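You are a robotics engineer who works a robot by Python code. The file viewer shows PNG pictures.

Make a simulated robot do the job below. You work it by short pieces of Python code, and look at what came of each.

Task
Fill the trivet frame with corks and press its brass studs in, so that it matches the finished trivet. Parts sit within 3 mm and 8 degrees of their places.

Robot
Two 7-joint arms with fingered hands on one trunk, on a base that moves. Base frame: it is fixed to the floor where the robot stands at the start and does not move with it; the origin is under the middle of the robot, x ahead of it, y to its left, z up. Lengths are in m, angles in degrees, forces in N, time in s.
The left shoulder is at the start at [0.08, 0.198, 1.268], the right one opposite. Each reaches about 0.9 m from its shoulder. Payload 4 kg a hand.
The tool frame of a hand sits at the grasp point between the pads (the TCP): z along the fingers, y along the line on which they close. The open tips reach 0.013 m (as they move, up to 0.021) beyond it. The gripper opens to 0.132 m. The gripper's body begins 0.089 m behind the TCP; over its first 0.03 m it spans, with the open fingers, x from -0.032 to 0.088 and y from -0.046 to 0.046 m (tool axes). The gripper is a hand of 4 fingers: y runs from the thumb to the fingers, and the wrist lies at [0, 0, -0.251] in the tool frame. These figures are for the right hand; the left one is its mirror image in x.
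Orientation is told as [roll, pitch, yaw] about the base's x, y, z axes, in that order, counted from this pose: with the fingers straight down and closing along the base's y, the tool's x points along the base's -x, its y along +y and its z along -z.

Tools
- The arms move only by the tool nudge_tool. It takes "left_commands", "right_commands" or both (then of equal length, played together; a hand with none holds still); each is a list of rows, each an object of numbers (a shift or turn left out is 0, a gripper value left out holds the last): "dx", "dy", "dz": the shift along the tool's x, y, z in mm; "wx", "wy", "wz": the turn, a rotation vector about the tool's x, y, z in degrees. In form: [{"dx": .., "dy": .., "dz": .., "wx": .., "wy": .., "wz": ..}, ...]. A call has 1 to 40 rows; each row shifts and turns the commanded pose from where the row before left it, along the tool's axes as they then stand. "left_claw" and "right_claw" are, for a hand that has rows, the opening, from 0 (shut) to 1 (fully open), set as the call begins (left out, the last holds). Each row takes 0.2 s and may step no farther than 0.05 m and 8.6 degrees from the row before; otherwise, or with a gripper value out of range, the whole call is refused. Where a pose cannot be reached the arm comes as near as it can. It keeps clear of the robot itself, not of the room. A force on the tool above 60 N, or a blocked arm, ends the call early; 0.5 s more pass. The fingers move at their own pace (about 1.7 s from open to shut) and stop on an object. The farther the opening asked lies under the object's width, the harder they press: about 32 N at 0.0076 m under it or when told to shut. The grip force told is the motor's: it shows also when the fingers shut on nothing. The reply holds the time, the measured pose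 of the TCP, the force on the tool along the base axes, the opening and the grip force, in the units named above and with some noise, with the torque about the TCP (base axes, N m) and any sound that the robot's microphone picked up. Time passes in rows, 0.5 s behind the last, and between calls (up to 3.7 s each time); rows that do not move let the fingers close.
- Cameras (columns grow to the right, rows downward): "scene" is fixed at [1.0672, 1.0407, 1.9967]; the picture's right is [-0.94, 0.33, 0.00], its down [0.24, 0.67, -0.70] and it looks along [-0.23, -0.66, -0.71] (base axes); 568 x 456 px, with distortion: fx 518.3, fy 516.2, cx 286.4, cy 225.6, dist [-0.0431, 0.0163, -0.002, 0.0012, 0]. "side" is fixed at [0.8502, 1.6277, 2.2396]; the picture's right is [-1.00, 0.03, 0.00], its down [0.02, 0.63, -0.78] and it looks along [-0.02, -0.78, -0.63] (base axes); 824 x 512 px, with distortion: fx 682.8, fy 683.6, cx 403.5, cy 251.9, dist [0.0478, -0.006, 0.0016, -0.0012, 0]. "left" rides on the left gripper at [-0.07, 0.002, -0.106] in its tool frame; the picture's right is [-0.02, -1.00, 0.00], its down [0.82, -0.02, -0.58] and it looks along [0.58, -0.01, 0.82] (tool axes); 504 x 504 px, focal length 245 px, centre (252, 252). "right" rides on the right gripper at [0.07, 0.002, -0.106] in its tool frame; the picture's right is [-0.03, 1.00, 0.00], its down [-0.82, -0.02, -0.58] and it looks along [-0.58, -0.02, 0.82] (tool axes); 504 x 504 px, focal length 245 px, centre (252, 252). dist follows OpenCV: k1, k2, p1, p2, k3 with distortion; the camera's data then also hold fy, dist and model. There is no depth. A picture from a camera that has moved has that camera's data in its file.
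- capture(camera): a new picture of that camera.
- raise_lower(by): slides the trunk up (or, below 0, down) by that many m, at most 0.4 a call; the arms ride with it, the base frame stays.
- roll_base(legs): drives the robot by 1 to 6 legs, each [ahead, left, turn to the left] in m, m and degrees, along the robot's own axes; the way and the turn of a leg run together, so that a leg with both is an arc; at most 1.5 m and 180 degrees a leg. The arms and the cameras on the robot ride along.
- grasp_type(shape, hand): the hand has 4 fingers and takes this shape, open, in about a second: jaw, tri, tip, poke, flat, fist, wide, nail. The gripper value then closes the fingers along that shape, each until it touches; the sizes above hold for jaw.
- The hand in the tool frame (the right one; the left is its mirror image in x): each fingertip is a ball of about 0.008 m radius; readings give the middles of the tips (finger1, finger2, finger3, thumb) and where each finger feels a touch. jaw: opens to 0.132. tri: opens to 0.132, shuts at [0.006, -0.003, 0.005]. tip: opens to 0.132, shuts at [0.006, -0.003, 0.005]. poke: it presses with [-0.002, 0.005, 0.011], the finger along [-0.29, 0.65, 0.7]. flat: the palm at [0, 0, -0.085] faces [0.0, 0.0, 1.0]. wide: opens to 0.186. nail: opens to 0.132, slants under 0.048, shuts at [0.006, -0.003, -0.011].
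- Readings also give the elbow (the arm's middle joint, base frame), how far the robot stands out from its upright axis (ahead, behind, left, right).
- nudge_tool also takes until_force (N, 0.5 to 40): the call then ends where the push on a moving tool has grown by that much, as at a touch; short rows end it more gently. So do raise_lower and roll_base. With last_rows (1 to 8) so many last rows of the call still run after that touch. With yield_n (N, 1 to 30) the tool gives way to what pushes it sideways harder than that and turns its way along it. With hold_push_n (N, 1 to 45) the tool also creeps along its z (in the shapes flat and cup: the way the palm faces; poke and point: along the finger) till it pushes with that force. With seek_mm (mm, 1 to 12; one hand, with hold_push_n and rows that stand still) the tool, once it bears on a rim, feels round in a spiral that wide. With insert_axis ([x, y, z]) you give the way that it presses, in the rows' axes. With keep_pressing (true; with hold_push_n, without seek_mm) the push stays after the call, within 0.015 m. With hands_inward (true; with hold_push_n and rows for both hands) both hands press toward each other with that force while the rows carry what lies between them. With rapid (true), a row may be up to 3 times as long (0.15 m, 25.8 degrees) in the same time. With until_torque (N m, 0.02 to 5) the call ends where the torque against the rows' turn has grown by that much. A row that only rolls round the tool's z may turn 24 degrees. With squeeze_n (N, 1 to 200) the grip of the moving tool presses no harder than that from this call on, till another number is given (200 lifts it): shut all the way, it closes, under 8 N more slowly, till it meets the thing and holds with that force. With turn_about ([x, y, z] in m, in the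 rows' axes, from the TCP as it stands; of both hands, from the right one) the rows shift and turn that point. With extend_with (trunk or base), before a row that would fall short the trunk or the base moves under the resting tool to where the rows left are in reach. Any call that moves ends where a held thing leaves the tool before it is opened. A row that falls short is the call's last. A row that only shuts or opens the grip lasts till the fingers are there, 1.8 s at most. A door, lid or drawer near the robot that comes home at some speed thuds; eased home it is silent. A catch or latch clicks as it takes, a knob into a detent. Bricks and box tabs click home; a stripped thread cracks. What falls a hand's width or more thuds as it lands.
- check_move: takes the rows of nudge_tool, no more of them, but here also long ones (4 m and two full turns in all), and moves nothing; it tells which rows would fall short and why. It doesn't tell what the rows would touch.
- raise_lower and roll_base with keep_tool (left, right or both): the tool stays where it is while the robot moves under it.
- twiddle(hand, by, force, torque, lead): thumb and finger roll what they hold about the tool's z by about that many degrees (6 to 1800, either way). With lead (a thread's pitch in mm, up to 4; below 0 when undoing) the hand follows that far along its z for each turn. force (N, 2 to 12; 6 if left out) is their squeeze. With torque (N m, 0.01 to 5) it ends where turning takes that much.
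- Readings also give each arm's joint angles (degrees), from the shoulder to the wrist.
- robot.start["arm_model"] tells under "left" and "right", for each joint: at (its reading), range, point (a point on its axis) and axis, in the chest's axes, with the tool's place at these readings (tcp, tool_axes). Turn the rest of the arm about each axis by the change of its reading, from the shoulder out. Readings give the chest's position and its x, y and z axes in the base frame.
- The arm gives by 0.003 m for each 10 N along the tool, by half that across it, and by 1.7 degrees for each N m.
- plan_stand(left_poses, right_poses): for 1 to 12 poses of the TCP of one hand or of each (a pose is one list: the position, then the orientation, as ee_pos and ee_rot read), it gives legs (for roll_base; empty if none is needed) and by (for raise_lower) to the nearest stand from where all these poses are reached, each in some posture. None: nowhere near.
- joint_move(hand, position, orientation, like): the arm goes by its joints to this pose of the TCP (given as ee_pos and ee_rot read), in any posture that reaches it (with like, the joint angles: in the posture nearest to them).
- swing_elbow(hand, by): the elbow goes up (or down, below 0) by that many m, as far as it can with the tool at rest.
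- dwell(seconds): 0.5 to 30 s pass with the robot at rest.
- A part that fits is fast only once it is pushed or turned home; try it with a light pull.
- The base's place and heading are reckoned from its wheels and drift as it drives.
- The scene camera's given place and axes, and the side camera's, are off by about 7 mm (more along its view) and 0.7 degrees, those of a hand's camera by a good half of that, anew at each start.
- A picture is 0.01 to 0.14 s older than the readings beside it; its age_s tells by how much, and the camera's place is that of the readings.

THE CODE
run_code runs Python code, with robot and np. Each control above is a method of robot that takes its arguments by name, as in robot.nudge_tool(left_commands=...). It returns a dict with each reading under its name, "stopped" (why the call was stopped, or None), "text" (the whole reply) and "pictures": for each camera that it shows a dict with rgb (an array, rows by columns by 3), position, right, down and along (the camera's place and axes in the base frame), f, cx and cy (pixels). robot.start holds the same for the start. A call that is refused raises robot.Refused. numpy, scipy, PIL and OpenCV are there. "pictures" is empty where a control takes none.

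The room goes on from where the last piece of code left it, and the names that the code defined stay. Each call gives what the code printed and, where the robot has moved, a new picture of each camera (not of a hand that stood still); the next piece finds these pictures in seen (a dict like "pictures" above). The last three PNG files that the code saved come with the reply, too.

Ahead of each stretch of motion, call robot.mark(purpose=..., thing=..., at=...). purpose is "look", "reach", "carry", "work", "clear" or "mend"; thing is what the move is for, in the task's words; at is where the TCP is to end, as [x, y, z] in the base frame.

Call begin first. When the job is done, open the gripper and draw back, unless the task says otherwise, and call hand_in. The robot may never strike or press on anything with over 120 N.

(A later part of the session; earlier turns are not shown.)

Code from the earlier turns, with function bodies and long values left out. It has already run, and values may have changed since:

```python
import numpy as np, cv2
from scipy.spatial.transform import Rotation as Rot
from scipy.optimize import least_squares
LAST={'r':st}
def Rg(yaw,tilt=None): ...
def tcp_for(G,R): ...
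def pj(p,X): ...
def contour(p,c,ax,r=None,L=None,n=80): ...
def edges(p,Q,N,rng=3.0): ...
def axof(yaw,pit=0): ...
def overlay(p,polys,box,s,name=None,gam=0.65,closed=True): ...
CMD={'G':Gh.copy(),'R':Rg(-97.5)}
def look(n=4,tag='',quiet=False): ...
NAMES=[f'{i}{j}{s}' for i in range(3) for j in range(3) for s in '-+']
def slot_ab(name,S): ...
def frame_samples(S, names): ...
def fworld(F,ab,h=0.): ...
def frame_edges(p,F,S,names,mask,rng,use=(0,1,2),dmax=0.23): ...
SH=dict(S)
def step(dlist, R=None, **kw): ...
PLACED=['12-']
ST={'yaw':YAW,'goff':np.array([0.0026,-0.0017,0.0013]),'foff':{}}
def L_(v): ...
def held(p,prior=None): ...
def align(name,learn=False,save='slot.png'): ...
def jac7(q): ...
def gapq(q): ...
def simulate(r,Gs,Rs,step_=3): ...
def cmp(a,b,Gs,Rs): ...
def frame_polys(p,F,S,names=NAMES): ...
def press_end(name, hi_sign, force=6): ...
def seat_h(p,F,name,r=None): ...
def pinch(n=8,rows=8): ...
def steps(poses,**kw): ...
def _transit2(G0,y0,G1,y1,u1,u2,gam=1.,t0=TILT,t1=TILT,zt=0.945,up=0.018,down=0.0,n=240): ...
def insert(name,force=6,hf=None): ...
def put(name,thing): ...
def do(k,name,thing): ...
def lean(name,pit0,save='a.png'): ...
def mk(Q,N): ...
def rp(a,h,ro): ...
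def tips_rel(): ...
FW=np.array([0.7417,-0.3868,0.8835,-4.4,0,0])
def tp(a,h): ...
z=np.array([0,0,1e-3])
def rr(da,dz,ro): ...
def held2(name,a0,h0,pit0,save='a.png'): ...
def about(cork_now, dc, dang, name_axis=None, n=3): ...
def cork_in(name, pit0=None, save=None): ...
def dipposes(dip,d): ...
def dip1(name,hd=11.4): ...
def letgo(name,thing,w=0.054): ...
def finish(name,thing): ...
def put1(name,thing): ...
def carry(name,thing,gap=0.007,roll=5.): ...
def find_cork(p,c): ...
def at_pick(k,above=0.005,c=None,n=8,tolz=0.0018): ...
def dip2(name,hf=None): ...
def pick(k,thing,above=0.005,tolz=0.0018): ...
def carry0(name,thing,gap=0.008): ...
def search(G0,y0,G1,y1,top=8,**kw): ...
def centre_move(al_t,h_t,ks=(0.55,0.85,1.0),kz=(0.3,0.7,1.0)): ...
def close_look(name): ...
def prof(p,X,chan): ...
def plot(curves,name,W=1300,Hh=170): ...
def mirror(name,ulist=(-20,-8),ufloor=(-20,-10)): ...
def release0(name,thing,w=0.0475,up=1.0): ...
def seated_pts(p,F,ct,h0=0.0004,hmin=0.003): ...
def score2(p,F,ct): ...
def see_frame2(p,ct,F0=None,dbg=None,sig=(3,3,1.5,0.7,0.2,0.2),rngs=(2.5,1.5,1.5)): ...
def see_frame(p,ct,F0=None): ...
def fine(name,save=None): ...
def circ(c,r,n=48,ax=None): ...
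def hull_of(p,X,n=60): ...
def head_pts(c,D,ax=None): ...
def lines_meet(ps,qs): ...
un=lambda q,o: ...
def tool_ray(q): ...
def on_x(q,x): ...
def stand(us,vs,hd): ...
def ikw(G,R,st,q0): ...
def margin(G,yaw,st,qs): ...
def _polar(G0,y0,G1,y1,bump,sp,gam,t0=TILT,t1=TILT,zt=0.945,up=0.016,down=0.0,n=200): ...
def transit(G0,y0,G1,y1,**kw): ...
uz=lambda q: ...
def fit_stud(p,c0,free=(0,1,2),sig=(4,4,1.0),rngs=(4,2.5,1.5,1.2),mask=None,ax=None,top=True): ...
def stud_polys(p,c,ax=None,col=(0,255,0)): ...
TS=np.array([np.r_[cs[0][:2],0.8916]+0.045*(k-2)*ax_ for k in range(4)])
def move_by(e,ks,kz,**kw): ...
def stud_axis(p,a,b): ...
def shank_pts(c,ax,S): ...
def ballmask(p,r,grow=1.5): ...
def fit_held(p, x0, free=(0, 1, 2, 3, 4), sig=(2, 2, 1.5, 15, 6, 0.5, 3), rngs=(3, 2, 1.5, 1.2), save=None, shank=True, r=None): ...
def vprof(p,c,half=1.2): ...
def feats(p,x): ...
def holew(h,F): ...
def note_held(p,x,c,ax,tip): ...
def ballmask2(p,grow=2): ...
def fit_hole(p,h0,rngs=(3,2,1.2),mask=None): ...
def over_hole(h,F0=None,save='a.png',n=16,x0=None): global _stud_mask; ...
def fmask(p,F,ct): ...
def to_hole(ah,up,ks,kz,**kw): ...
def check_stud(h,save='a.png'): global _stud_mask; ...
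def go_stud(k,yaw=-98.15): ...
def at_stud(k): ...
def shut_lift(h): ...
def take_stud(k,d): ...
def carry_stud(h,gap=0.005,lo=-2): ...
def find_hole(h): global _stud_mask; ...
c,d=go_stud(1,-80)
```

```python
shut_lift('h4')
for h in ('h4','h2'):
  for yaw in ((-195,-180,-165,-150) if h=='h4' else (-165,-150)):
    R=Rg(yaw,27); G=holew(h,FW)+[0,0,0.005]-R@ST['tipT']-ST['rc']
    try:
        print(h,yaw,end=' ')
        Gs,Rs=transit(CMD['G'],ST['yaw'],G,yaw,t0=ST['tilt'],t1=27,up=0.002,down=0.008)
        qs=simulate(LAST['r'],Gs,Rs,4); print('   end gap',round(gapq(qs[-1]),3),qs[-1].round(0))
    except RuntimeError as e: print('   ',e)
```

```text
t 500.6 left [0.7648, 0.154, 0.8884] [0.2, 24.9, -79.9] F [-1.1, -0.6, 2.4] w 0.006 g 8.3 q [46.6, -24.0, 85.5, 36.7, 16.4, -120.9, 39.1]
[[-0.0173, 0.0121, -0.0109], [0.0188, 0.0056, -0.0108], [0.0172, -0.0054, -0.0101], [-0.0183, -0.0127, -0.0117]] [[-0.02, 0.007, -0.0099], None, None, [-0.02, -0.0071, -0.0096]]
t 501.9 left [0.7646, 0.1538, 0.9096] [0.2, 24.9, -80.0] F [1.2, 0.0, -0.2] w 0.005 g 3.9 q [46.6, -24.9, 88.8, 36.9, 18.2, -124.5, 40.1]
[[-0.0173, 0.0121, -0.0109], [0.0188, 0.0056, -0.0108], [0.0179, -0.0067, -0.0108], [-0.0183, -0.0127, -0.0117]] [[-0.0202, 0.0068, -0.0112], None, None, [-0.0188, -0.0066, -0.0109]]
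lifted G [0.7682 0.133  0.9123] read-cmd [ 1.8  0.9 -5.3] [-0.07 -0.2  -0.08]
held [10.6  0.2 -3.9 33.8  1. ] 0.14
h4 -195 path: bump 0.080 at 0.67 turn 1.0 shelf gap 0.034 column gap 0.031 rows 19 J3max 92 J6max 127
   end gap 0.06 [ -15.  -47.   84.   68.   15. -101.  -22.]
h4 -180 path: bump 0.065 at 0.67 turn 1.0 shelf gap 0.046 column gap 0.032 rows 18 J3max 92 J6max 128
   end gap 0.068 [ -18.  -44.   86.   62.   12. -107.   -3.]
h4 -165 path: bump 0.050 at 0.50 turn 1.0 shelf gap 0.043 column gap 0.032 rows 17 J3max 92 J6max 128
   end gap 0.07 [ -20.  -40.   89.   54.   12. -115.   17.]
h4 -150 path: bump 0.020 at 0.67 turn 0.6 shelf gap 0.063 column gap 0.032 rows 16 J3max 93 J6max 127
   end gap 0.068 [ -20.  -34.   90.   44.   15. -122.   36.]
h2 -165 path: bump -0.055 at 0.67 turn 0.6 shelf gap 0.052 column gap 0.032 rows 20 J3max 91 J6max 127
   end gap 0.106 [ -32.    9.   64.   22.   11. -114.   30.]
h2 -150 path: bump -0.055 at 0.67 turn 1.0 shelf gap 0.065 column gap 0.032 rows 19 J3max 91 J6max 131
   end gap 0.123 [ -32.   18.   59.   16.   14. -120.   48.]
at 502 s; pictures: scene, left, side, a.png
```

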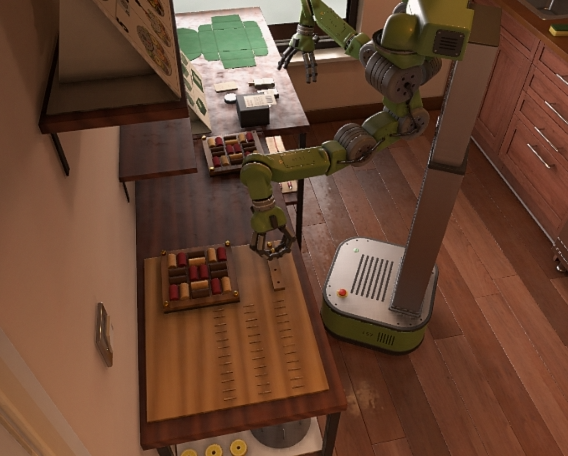

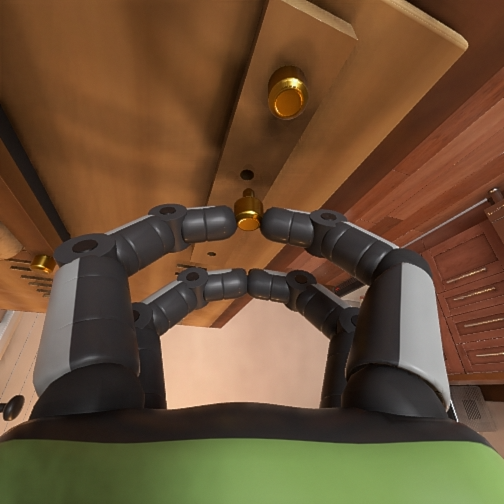

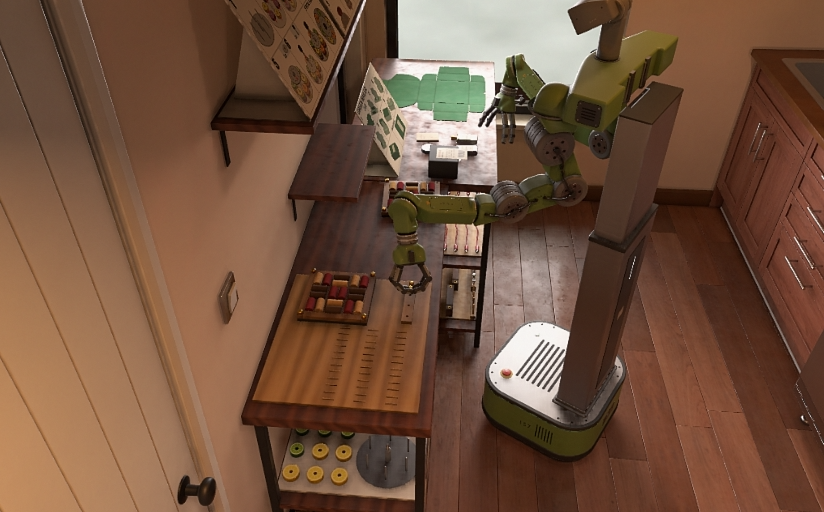

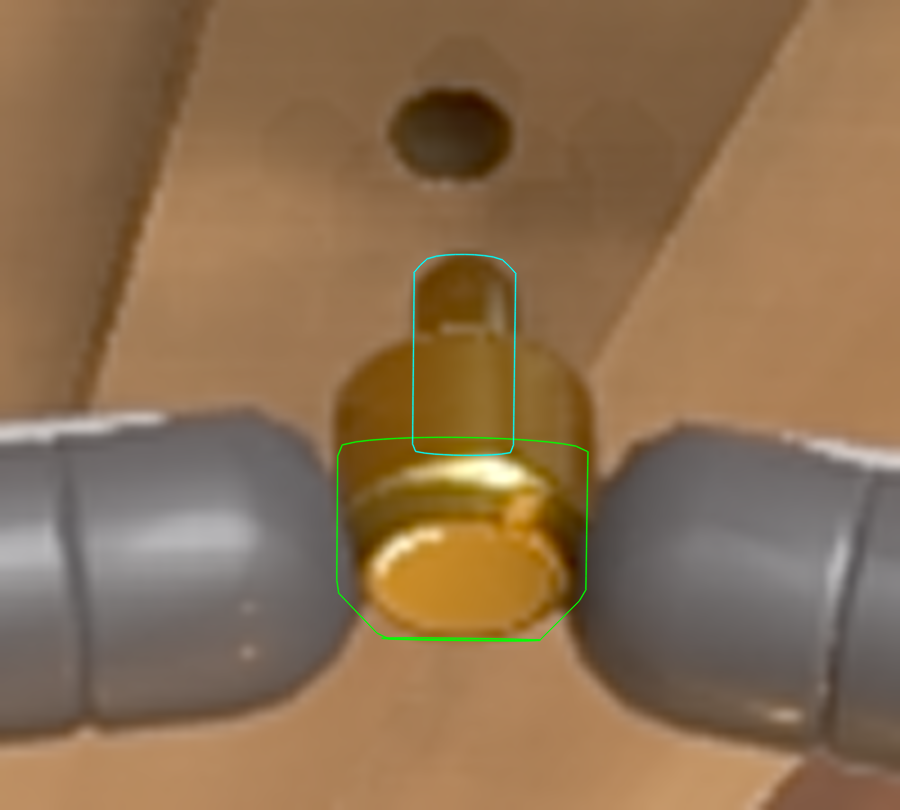

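```python
p=look(16,'lifted')
res=[]
for x0 in([0,0.3,1,0,0,2.8,10.3],[-1,0.3,1,-2,0,2.8,10.3],[1,0.3,1,3,0,2.8,10.3],[0,0.3,2,4,0,2.8,10.3],[0,0.3,0,0,0,2.8,10.3],[1,0.3,2,0,0,2.8,10.3]):
    o=fit_held(p,x0,free=(0,1,2,3,4),sig=(2,2,1.0,5,4,0.5,3)); print(x0[:5],'->',o[0][:5].round(1),round(o[1],3)); res.append(o)
x,er,c_,ax,tip=fit_held(p,res[0][0],free=(0,1,2,3,4),sig=(2,2,1.0,5,4,0.5,3),save='a.png'); print(x.round(1),er)
```

```text
lifted G [0.7682 0.133  0.9123] read-cmd [ 1.8  0.9 -5.3] [-0.07 -0.2  -0.08]
[0, 0.3, 1, 0, 0] -> [-1.8  0.4  1.1 -3.5  1.4] 0.194
[-1, 0.3, 1, -2, 0] -> [-1.6  0.4  0.9 -3.4  1.4] 0.167
[1, 0.3, 1, 3, 0] -> [-1.5  0.3  0.8 -3.3  1.3] 0.176
[0, 0.3, 2, 4, 0] -> [-2.5  0.4  1.6 -3.8  1.3] 0.204
[0, 0.3, 0, 0, 0] -> [-0.7  0.4  0.1 -3.1  1.5] 0.158
[1, 0.3, 2, 0, 0] -> [-2.8  0.2  2.  -3.7  0.6] 0.234
[-1.9  0.4  1.2 -3.7  1.5  2.8 10.3] 0.14709689820881522
at 502 s; pictures: a.png
```

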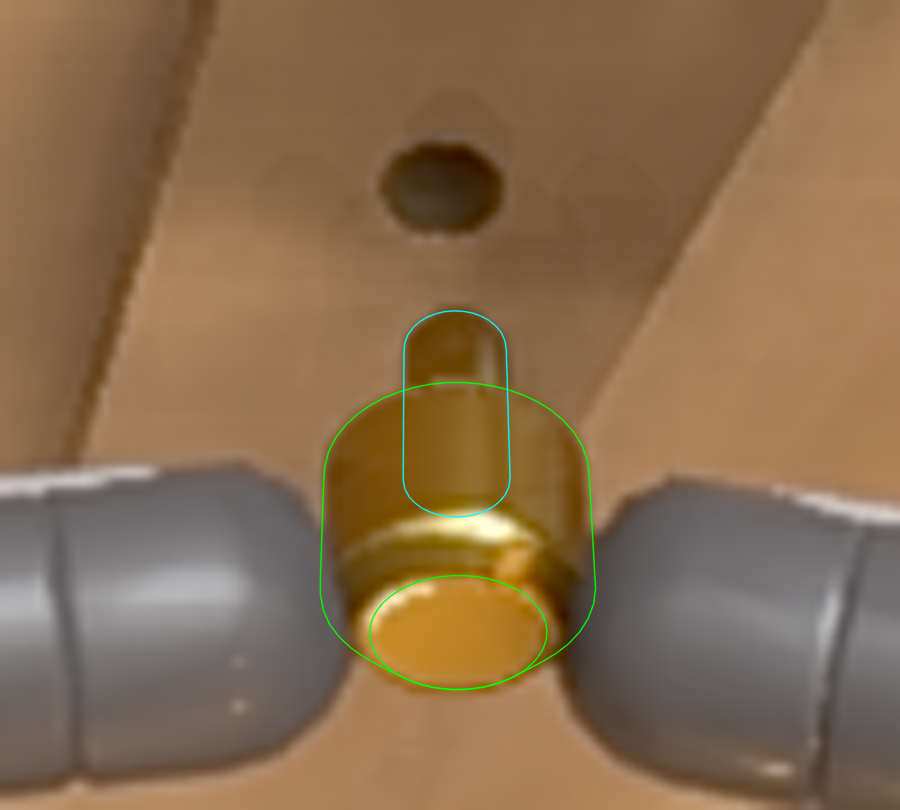

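```python
x,er,c_,ax,tip=res[1]; note_held(p,x,c_,ax,tip)
d=carry_stud('h4')
```

```text
path: bump 0.065 at 0.67 turn 1.0 shelf gap 0.042 column gap 0.028 rows 19 J3max 92 J6max 127
t 506.4 left [0.682, -0.2921, 0.9023] [0.2, 23.6, 165.1] F [0.3, 0.3, 0.4] w 0.0044 g 3.5 q [-13.5, -45.4, 86.6, 63.9, 18.7, -103.4, -22.6]
[[-0.0173, 0.0121, -0.0109], [0.0188, 0.0056, -0.0108], [0.0179, -0.0067, -0.0108], [-0.0183, -0.0127, -0.0117]] [[-0.0207, 0.0076, -0.0117], None, None, [-0.0196, -0.0071, -0.0114]] column gap 0.055
over h4 G [ 0.6617 -0.2867  0.9054] read-cmd [ 3.4 -2.1 -5.8] [-0.19  0.    0.02]
best start 14.1 [ 0.7425 -0.3831  0.8835 -4.4333] 0.06 10
stud [-1.8  0.   1.2 -1.6 -0.9] 0.28 | frame [ 0.7423 -0.3833  0.8828 -4.6672] 0.13 29 hole fit moved [-0.1 -0. ] 0.08
tip from hole: ahead 1.53 left -0.12 up 3.09 | px [-0.42  6.79] F [0.3, 0.3, 0.4] grip 3.5
at 506 s; pictures: scene, left, side, a.png
```

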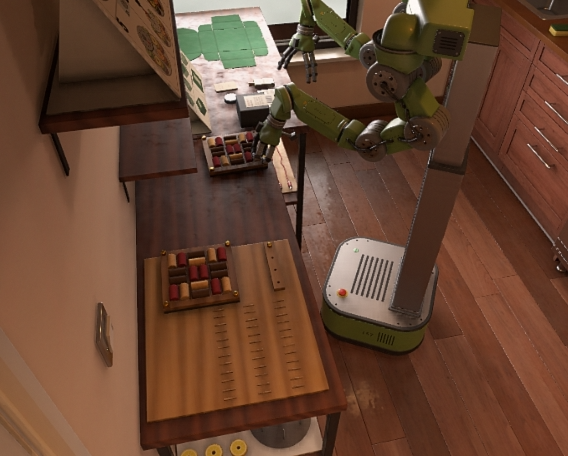

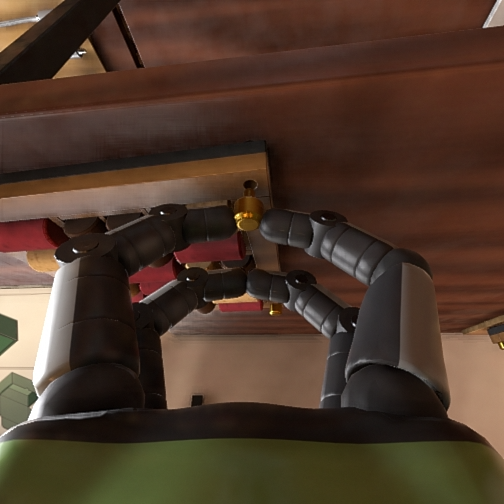

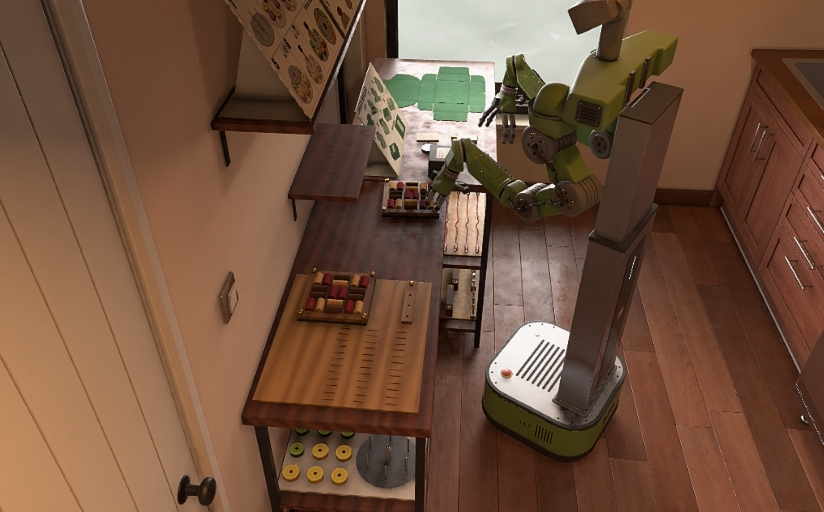

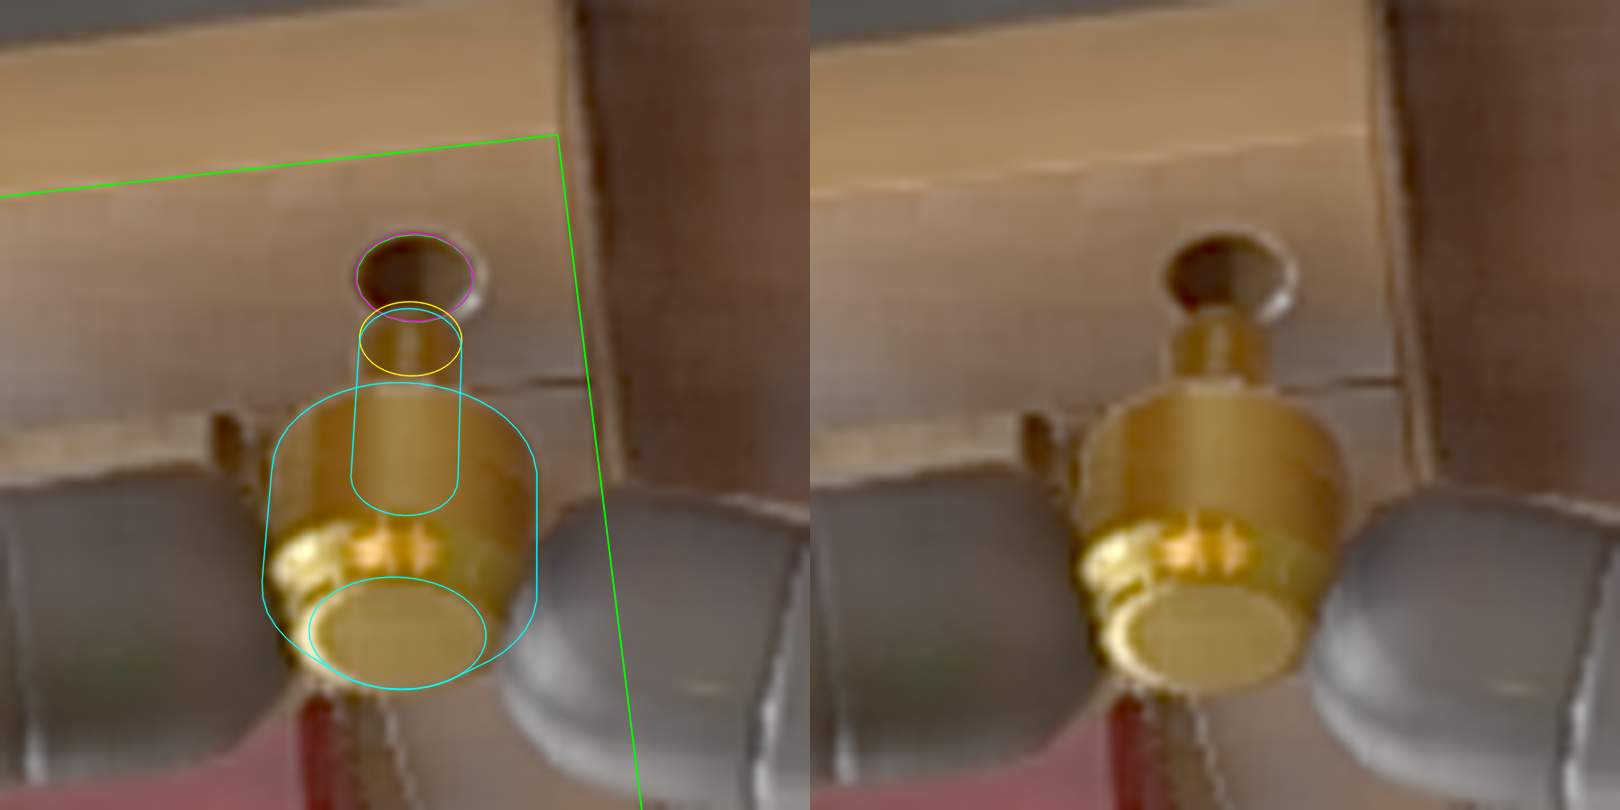

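```python
print(ST['ray'].round(3))
r=to_hole(-1.6,1.7,(0.45,0.85,1),(0.3,0.7,1),until_force=2)
d=over_hole('h4')
```

```text
[ 0.669 -0.172 -0.723]
t 507.4 left [0.6787, -0.289, 0.9012] [0.2, 23.6, 165.1] F [0.2, -0.3, -0.5] w 0.0044 g 3.8 q [-13.8, -45.0, 84.0, 67.4, 19.5, -105.2, -21.8]
Traceback (most recent call last):
  File "code191", line 3, in <module>
    d=over_hole('h4')
  File "code163", line 18, in over_hole
    F,ef,nf=see_frame2(p,None,F0,rngs=(2.5,1.5,1.5)); H=holew(h,F); sh_=pj(p,shank_pts(c,ax,x[5:7]*1e-3))
            ~~~~~~~~~~^^^^^^^^^^^^^^^^^^^^^^^^^^^^^^
  File "code133", line 4, in see_frame2
    sp=seated_pts(p,F,ct); Xl=np.array([s[0] for s in sp]); Q=np.array([s[1] for s in sp]); N=np.array([s[2] for s in sp]); e,g=edges(p,Q,N,rng); w=np.minimum(g/0.06,1)*0.7
                                                                                                                                ~~~~~^^^^^^^^^^^
  File "code18", line 24, in edges
    t=np.arange(-rng-.5,rng+.51,0.25); X=Q[:,None,:]+N[:,None,:]*t[None,:,None]; im=feat(p)
                                         ~^^^^^^^^^^
IndexError: too many indices for array: array is 1-dimensional, but 2 were indexed
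at 507 s; pictures: scene, left, side
```

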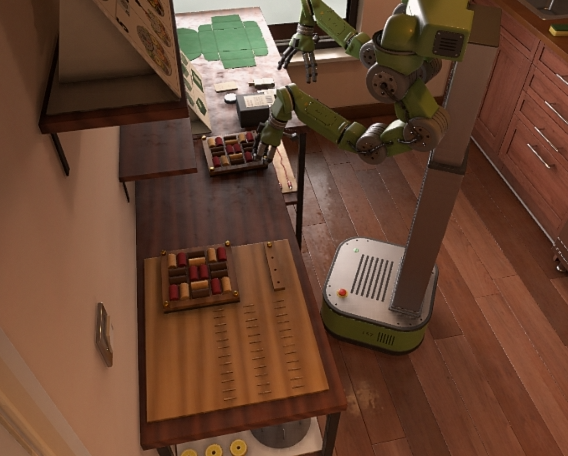

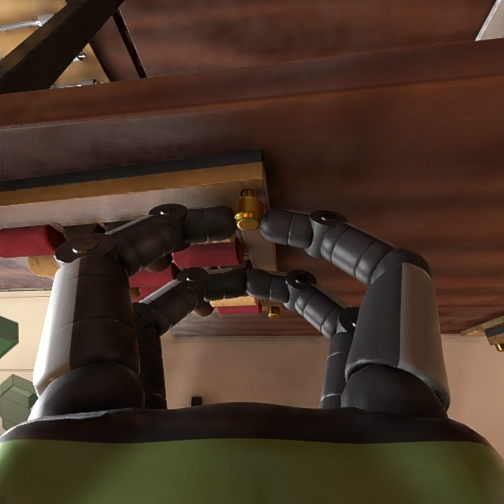

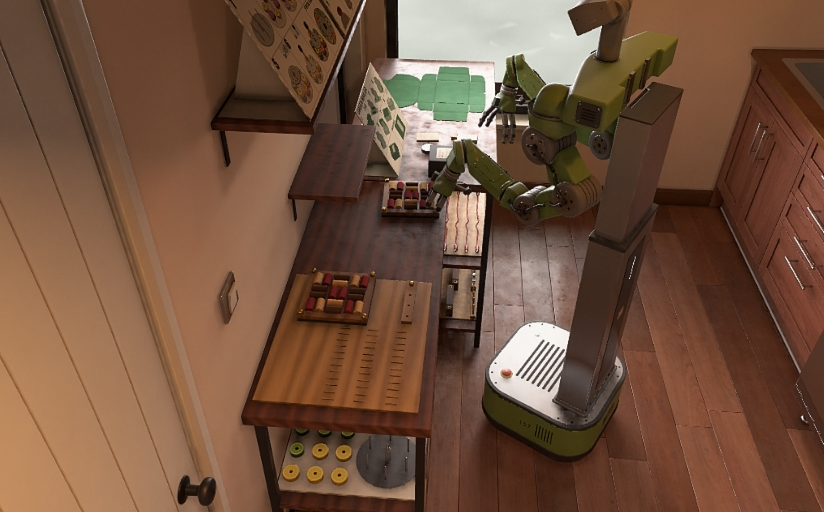

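```python
def see_frame2(p,ct,F0=None,dbg=None,sig=(3,3,1.5,0.7,0.2,0.2),rngs=(2.5,1.5,1.5)):
    F=(FW if F0 is None else F0).copy(); Fi=F.copy(); Fi[4:]=0; names=[n for n in NAMES if n not in PLACED]; sc=np.array([1e-3]*3+[1]*3)
    for rng in rngs:
        sp=seated_pts(p,F,ct); Xl=np.array([s[0] for s in sp]); Q=np.array([s[1] for s in sp]); N=np.array([s[2] for s in sp]); e=[]
        if sp: e,g=edges(p,Q,N,rng); w=np.minimum(g/0.06,1)*0.7
        ok,e2,N2,w2=frame_edges(p,F,SH,names,fmask(p,F,ct),rng); ab=frame_samples(SH,names)[0]
        def f(d):
            F2=F+d*sc; Rf=Rot.from_euler('xyz',[F2[4],F2[5],F2[3]],degrees=True).as_matrix()
            return np.r_[w*((pj(p,Xl@Rf.T+F2[:3])-e)*N).sum(1) if sp else [],(w2*((pj(p,fworld(F2,ab))-e2)*N2).sum(1))[ok],(F2-Fi)/sc/np.array(sig)]
        s=least_squares(f,np.zeros(6),loss='cauchy',f_scale=0.4,max_nfev=20); F=F+s.x*sc
    if dbg:
        polys=frame_polys(p,F,SH,names)+[(np.array([q-0.6*n,q+0.6*n]),(255,255,0)) for q,n in zip(e,N)]
        for nm in PLACED:
            a,b,ha,hb=slot_ab(nm,SH); c=fworld(F,[(a,b)],0.0004)[0]
            if (c-p['position'])@p['along']>0.04: polys.append((contour(p,c,axof(F[3]+(90 if hb>ha else 0)))[0],(0,200,255)))
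        overlay(p,polys,(0,0,504,290),3,dbg,gam=0.55)
    return F,np.median(np.abs(s.fun)),len(sp)+ok.sum()
d=over_hole('h4')
```

```text
stud [-2.3  0.3  1.7 -1.5  1.2] 0.29 | frame [ 0.7431 -0.3829  0.8829 -4.9048] 0.09 13 hole fit moved [0.2 0.6] 0.0
tip from hole: ahead -4.02 left -0.16 up 2.38 | px [-0.25 -2.31] F [0.2, -0.3, -0.5] grip 3.8
at 507 s; pictures: a.png
```

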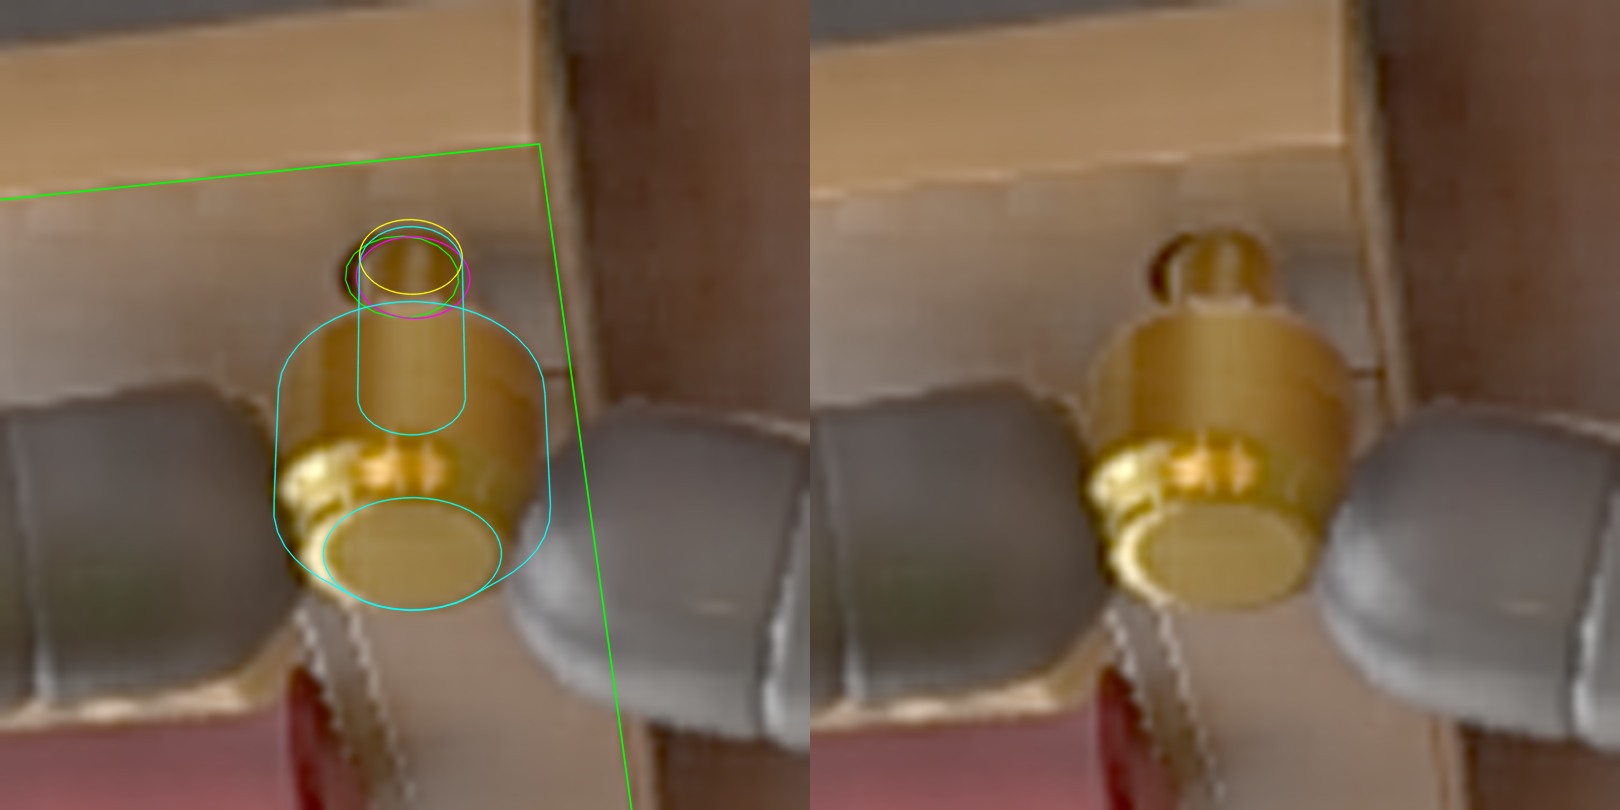

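```python
hd=ST['hd']*1e-3; yl=ST['yl']*1e-3
r=step([0.9*hd-0.45*yl-0.2*z,0.8*hd-0.35*yl-0.3*z,0.5*hd-0.1*yl-0.4*z],until_force=2)
ST['F']=np.r_[0.7425,-0.3831,0.8832,-4.6,ST['F'][4:]]
d=over_hole('h4',x0=[-1.8,0.1,1.2,-1.6,0,2.8,10.3])
```

```text
t 508.4 left [0.6807, -0.2919, 0.9006] [0.2, 23.6, 165.1] F [-0.2, 0.1, 0.3] w 0.0044 g 3.9 q [-13.7, -44.2, 83.9, 66.7, 19.5, -105.2, -21.8]
stud [-1.9  0.   1.5  2.7 -1.1] 0.32 | frame [ 0.7431 -0.3824  0.8832 -4.8543] 0.15 15 hole fit moved [-0.3 -0.6] 0.08
tip from hole: ahead -2.08 left -1.01 up 1.23 | px [-1.98 -1.34] F [-0.2, 0.1, 0.3] grip 3.9
at 508 s; pictures: scene, side, a.png
```

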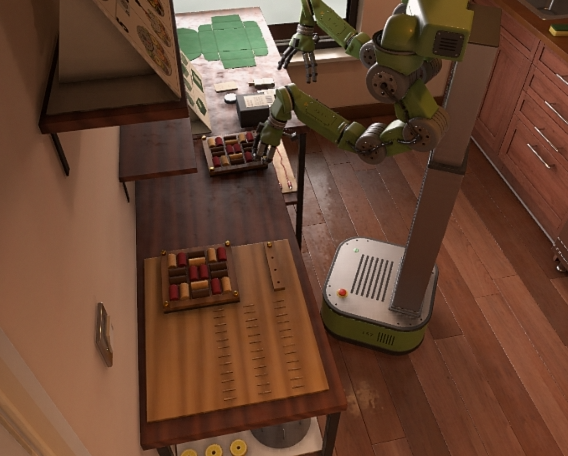

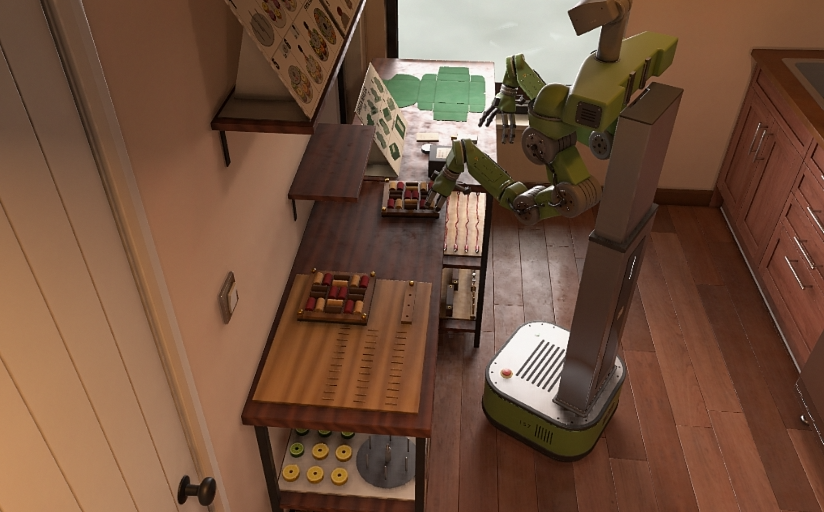

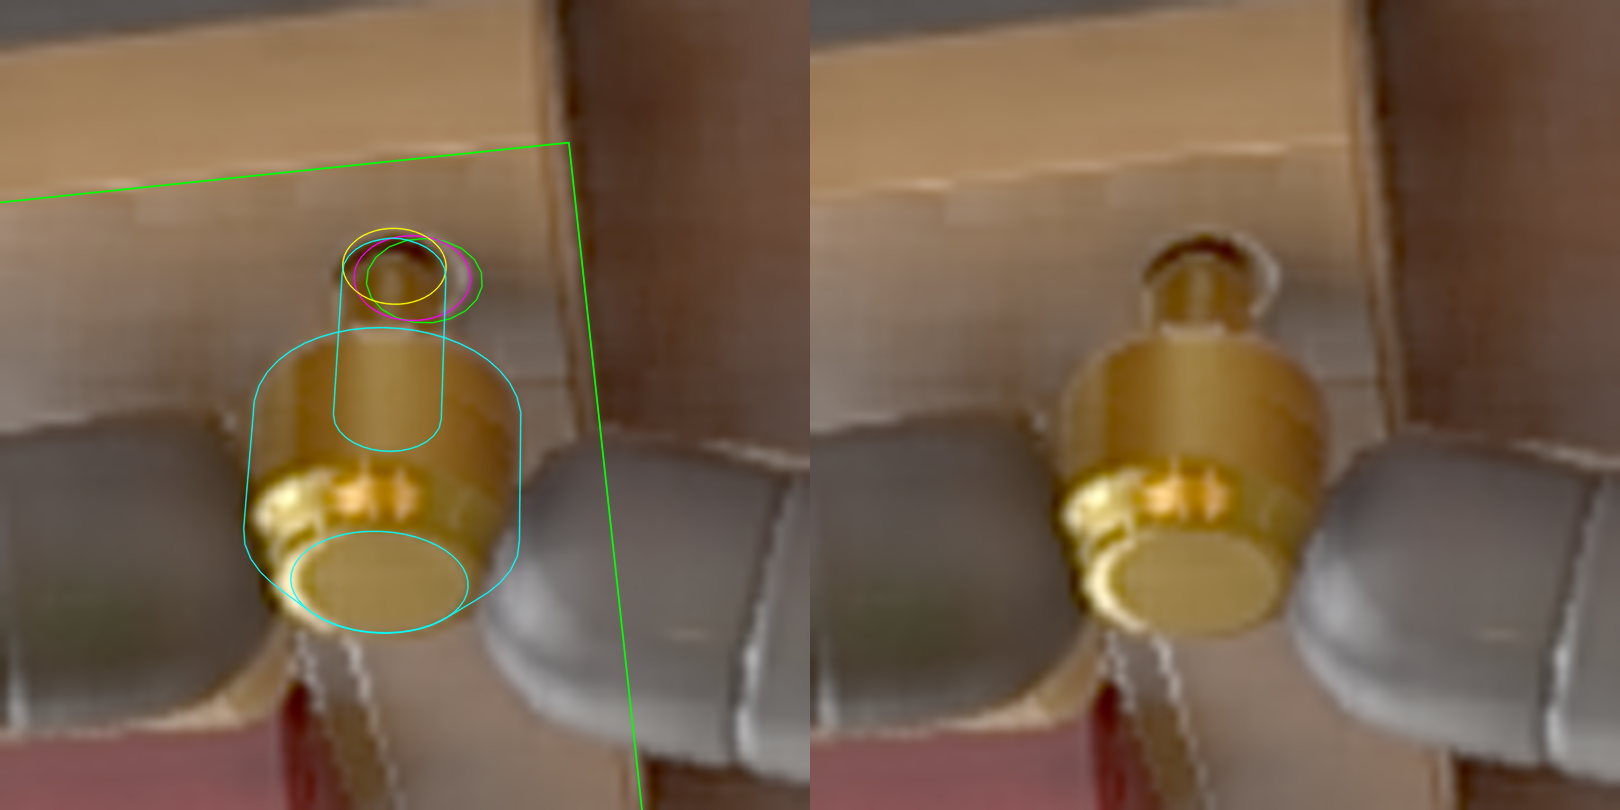

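```python
r=step([0.5*hd+0.2*yl-0.7*z,0.2*hd+0.1*yl-0.9*z,-1*z,-1*z,-1*z],until_force=2)
print([l for l in r['text'].split('\n') if 'heard' in l or 'left_touch' in l])
ST['F']=np.r_[0.7425,-0.3831,0.8832,-4.6,ST['F'][4:]]
d=over_hole('h4',x0=[-1.8,0.1,1.2,-1.6,0,2.8,10.3])
```

```text
t 509.7 left [0.6797, -0.2902, 0.8958] [0.2, 23.6, 165.1] F [-0.5, 0.4, -0.6] w 0.0044 g 3.9 q [-13.8, -44.1, 83.3, 66.5, 19.1, -104.4, -22.0]
['left_touch: [[-0.0198, 0.006, -0.0114], -, -, [-0.0192, -0.0066, -0.0106]]']
stud [-2.   0.2  1.5  1.  -1. ] 0.2 | frame [ 0.7426 -0.3822  0.8826 -4.7348] 0.15 15 hole fit moved [0. 0.] 0.0
tip from hole: ahead -2.47 left -0.06 up -2.93 | px [ 0.08 -8.02] F [-0.5, 0.4, -0.6] grip 3.9
at 510 s; pictures: scene, left, side, a.png
```

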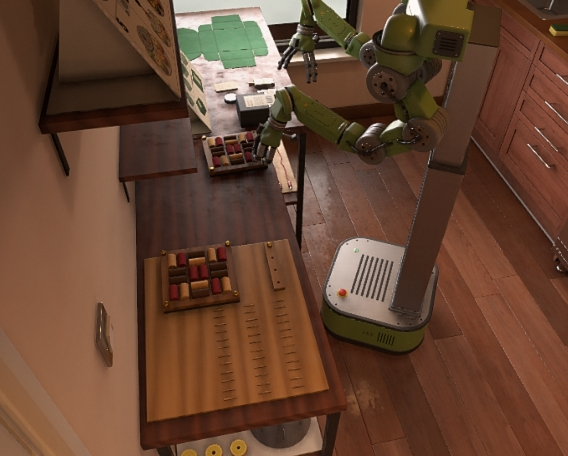

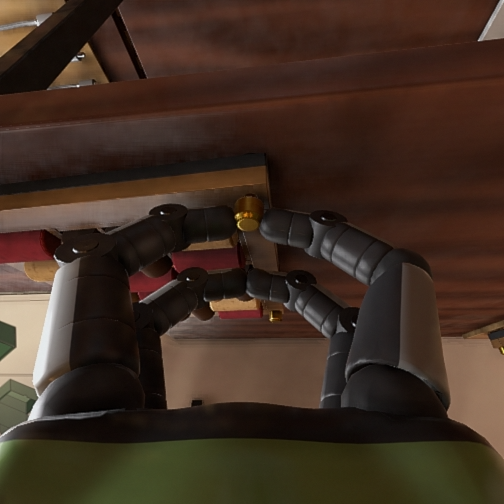

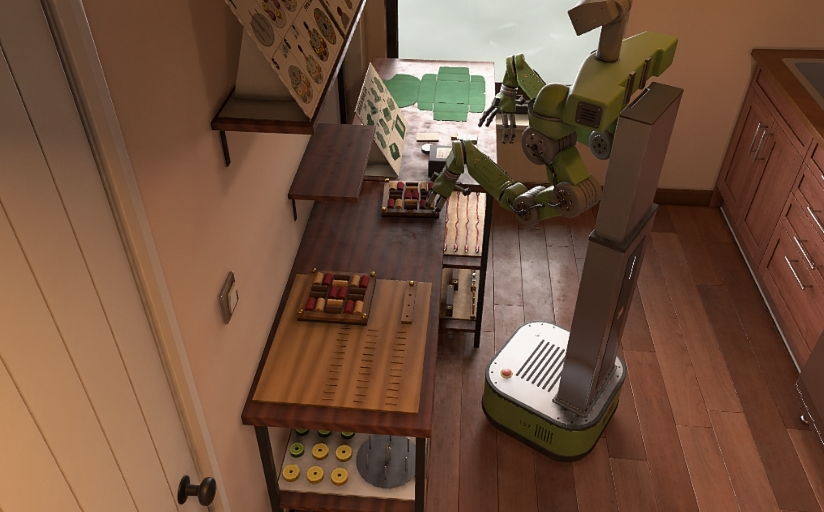

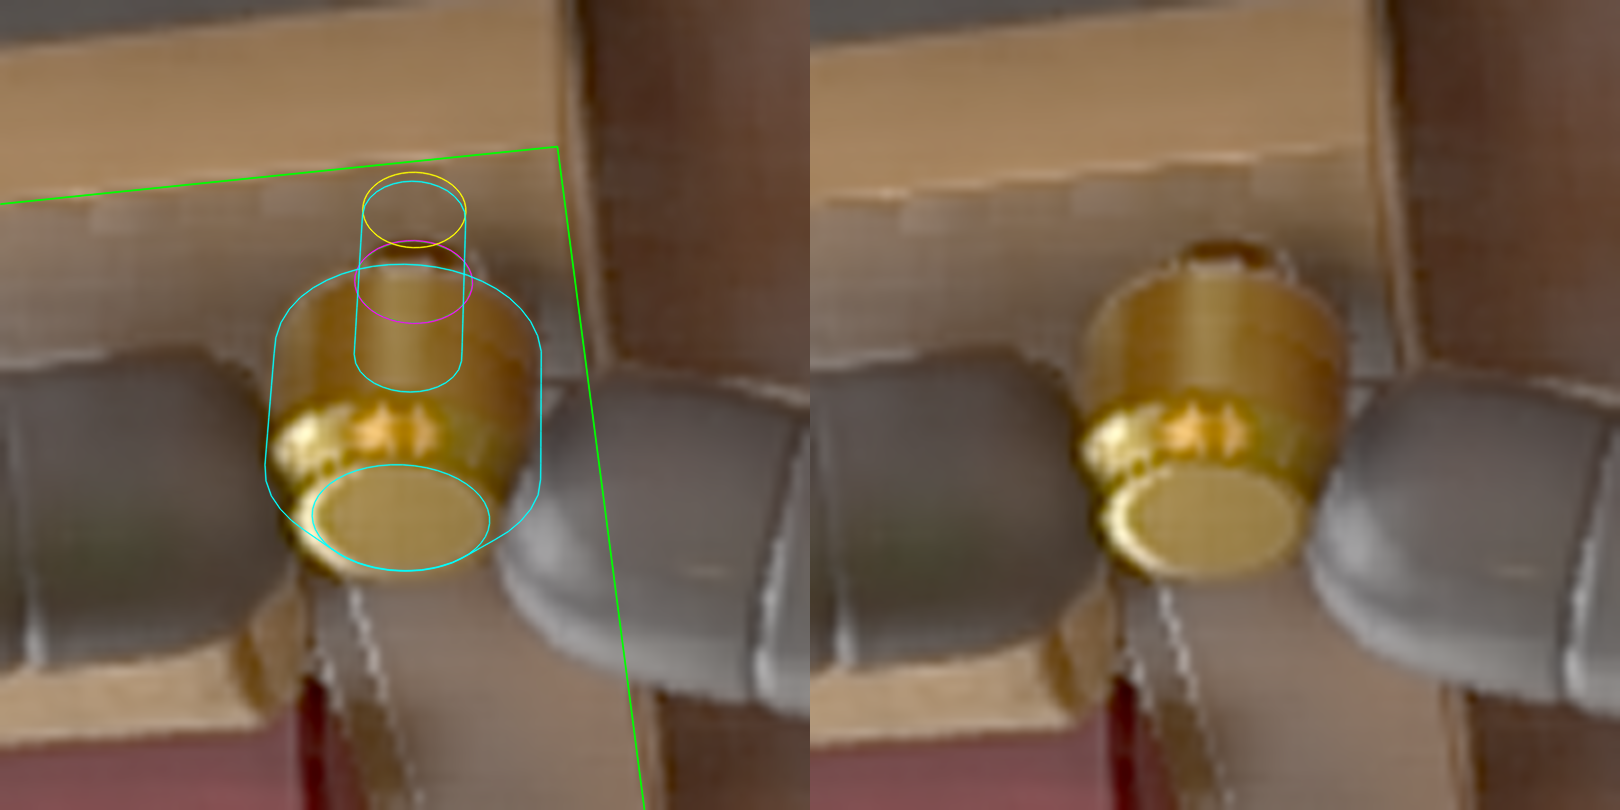

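```python
robot.mark(purpose='work',thing='brass stud',at=L_(tcp_for(CMD['G']-6*z,CMD['R'])))
r=step([-1.0*z]*11,until_force=6)
print([l for l in r['text'].split('\n') if 'heard' in l or 'left_touch' in l])
ST['F']=np.r_[0.7425,-0.3826,0.8836,-4.7,ST['F'][4:]]
d=over_hole('h4',x0=[-1.8,0.1,1.4,-1.6,0,2.8,10.3])
```

```text
t 512.3 STOPPED stopped in row 10 (left hand): the force on the tool changed by as much as was asked; the commanded pose now lies on the row's line, as far along as the tool got left [0.6799, -0.2905, 0.8905] [0.2, 23.4, 165.1] F [0.9, -1.0, 0.4] w 0.0044 g 8.1 q [-13.5, -43.9, 82.5, 66.3, 18.7, -103.3, -22.5]
  !! heard: snap
['left_touch: [[-0.0219, 0.0068, -0.009], -, -, [-0.0193, -0.0068, -0.0121]]', 'heard: snap']
stud [-3.3 -0.2  2.4 -9.4 -1.7] 0.24 | frame [ 0.7428 -0.3831  0.8823 -4.9813] 0.12 15 hole fit moved [0. 0.] 0.0
tip from hole: ahead -0.45 left -0.05 up -6.60 | px [  0.14 -10.75] F [0.9, -1.0, 0.4] grip 8.1
at 512 s; pictures: scene, left, side, a.png
```

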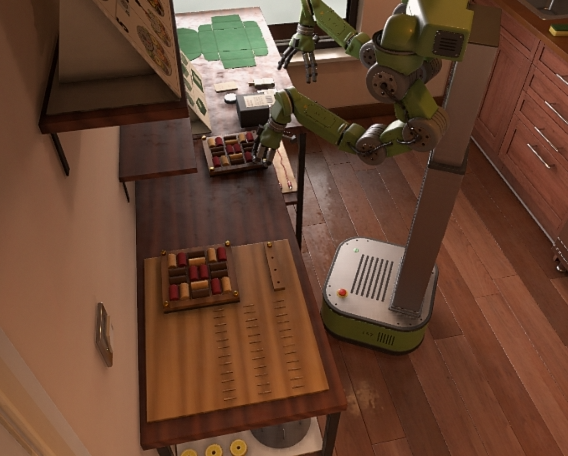

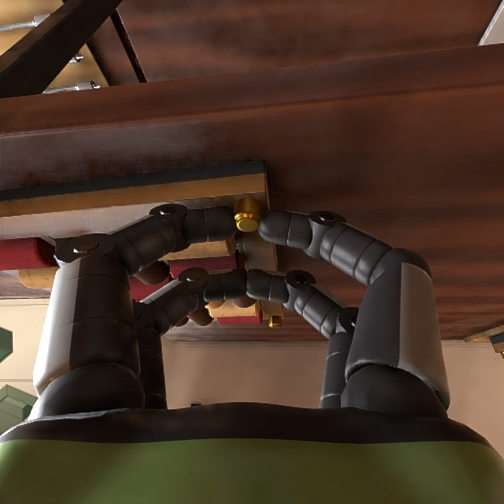

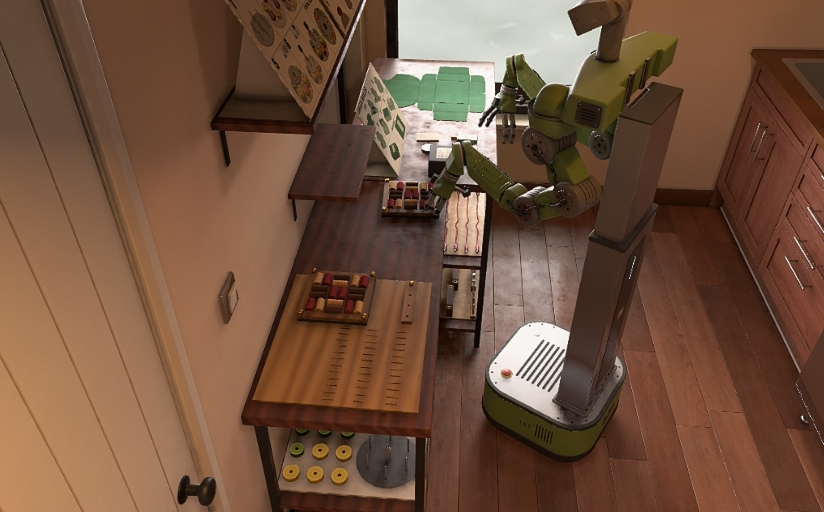

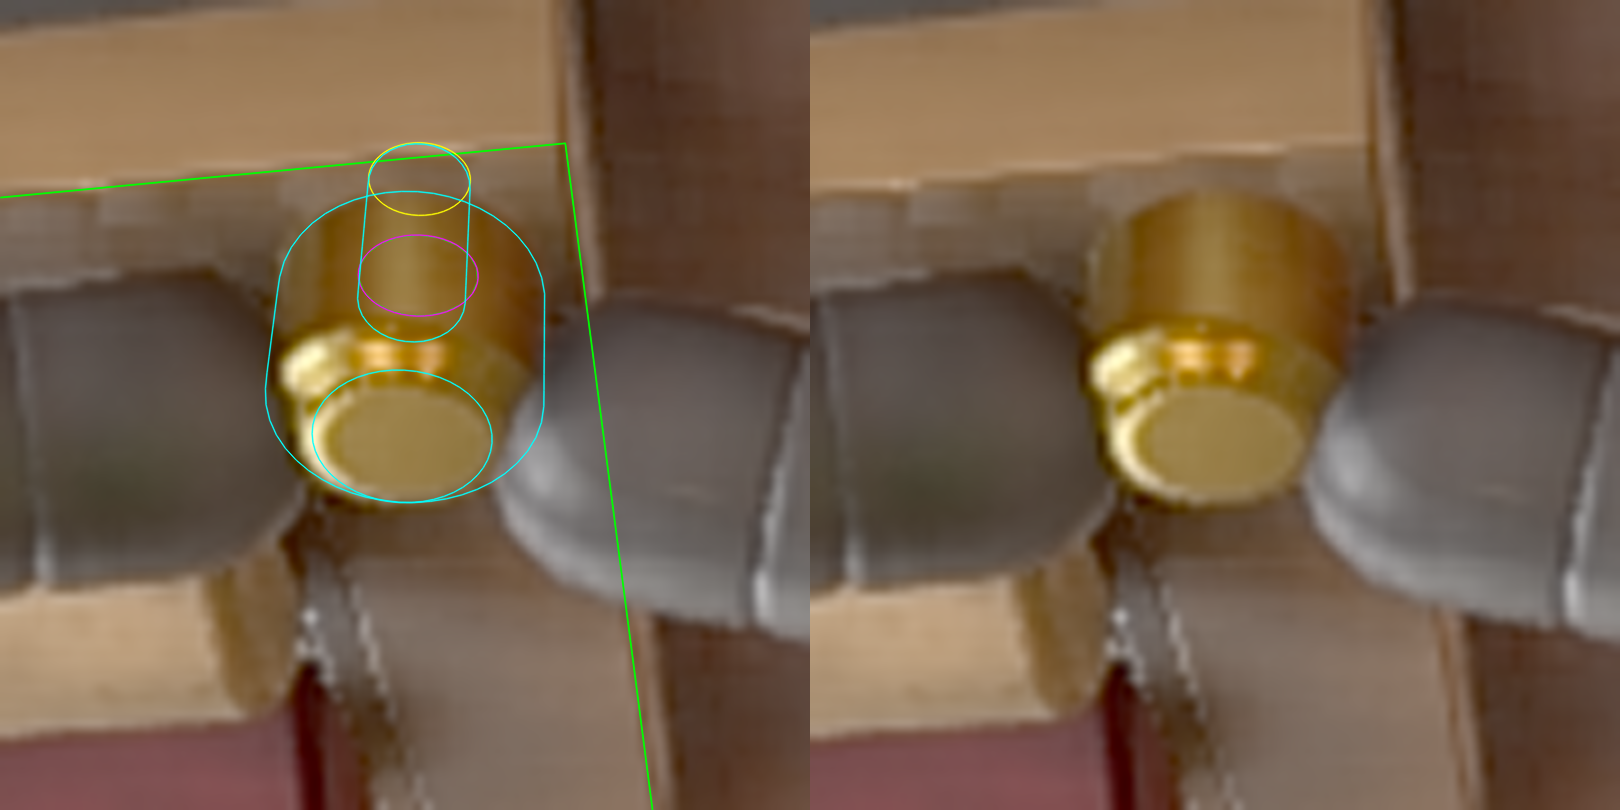

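```python
r=step([1.2*z-0.4*hd]+[1.2*z]*2+[0.8*z]+[0*z]*3)
print([l for l in r['text'].split('\n') if 'heard' in l or 'stopped' in l or 'left_touch' in l or 'left_mean' in l])
check_stud('h4')
```

```text
t 514.2 left [0.6808, -0.2909, 0.8944] [0.3, 23.5, 165.1] F [1.1, -1.7, 0.9] w 0.0041 g 8.2 q [-13.6, -44.3, 83.1, 66.7, 19.0, -104.0, -22.2]
['left_mean force: [1.51, -1.0, 0.67]', 'left_touch: [[-0.0222, 0.0069, -0.0065], -, -, [-0.0216, -0.0069, -0.0059]]']
h4 gap under the head mm 0.9 off [-0.  -0.8] fit 0.23 frame [ 0.7442 -0.3823  0.8821 -4.87  ] 0.27 14
at 514 s; pictures: scene, left, side, a.png
```

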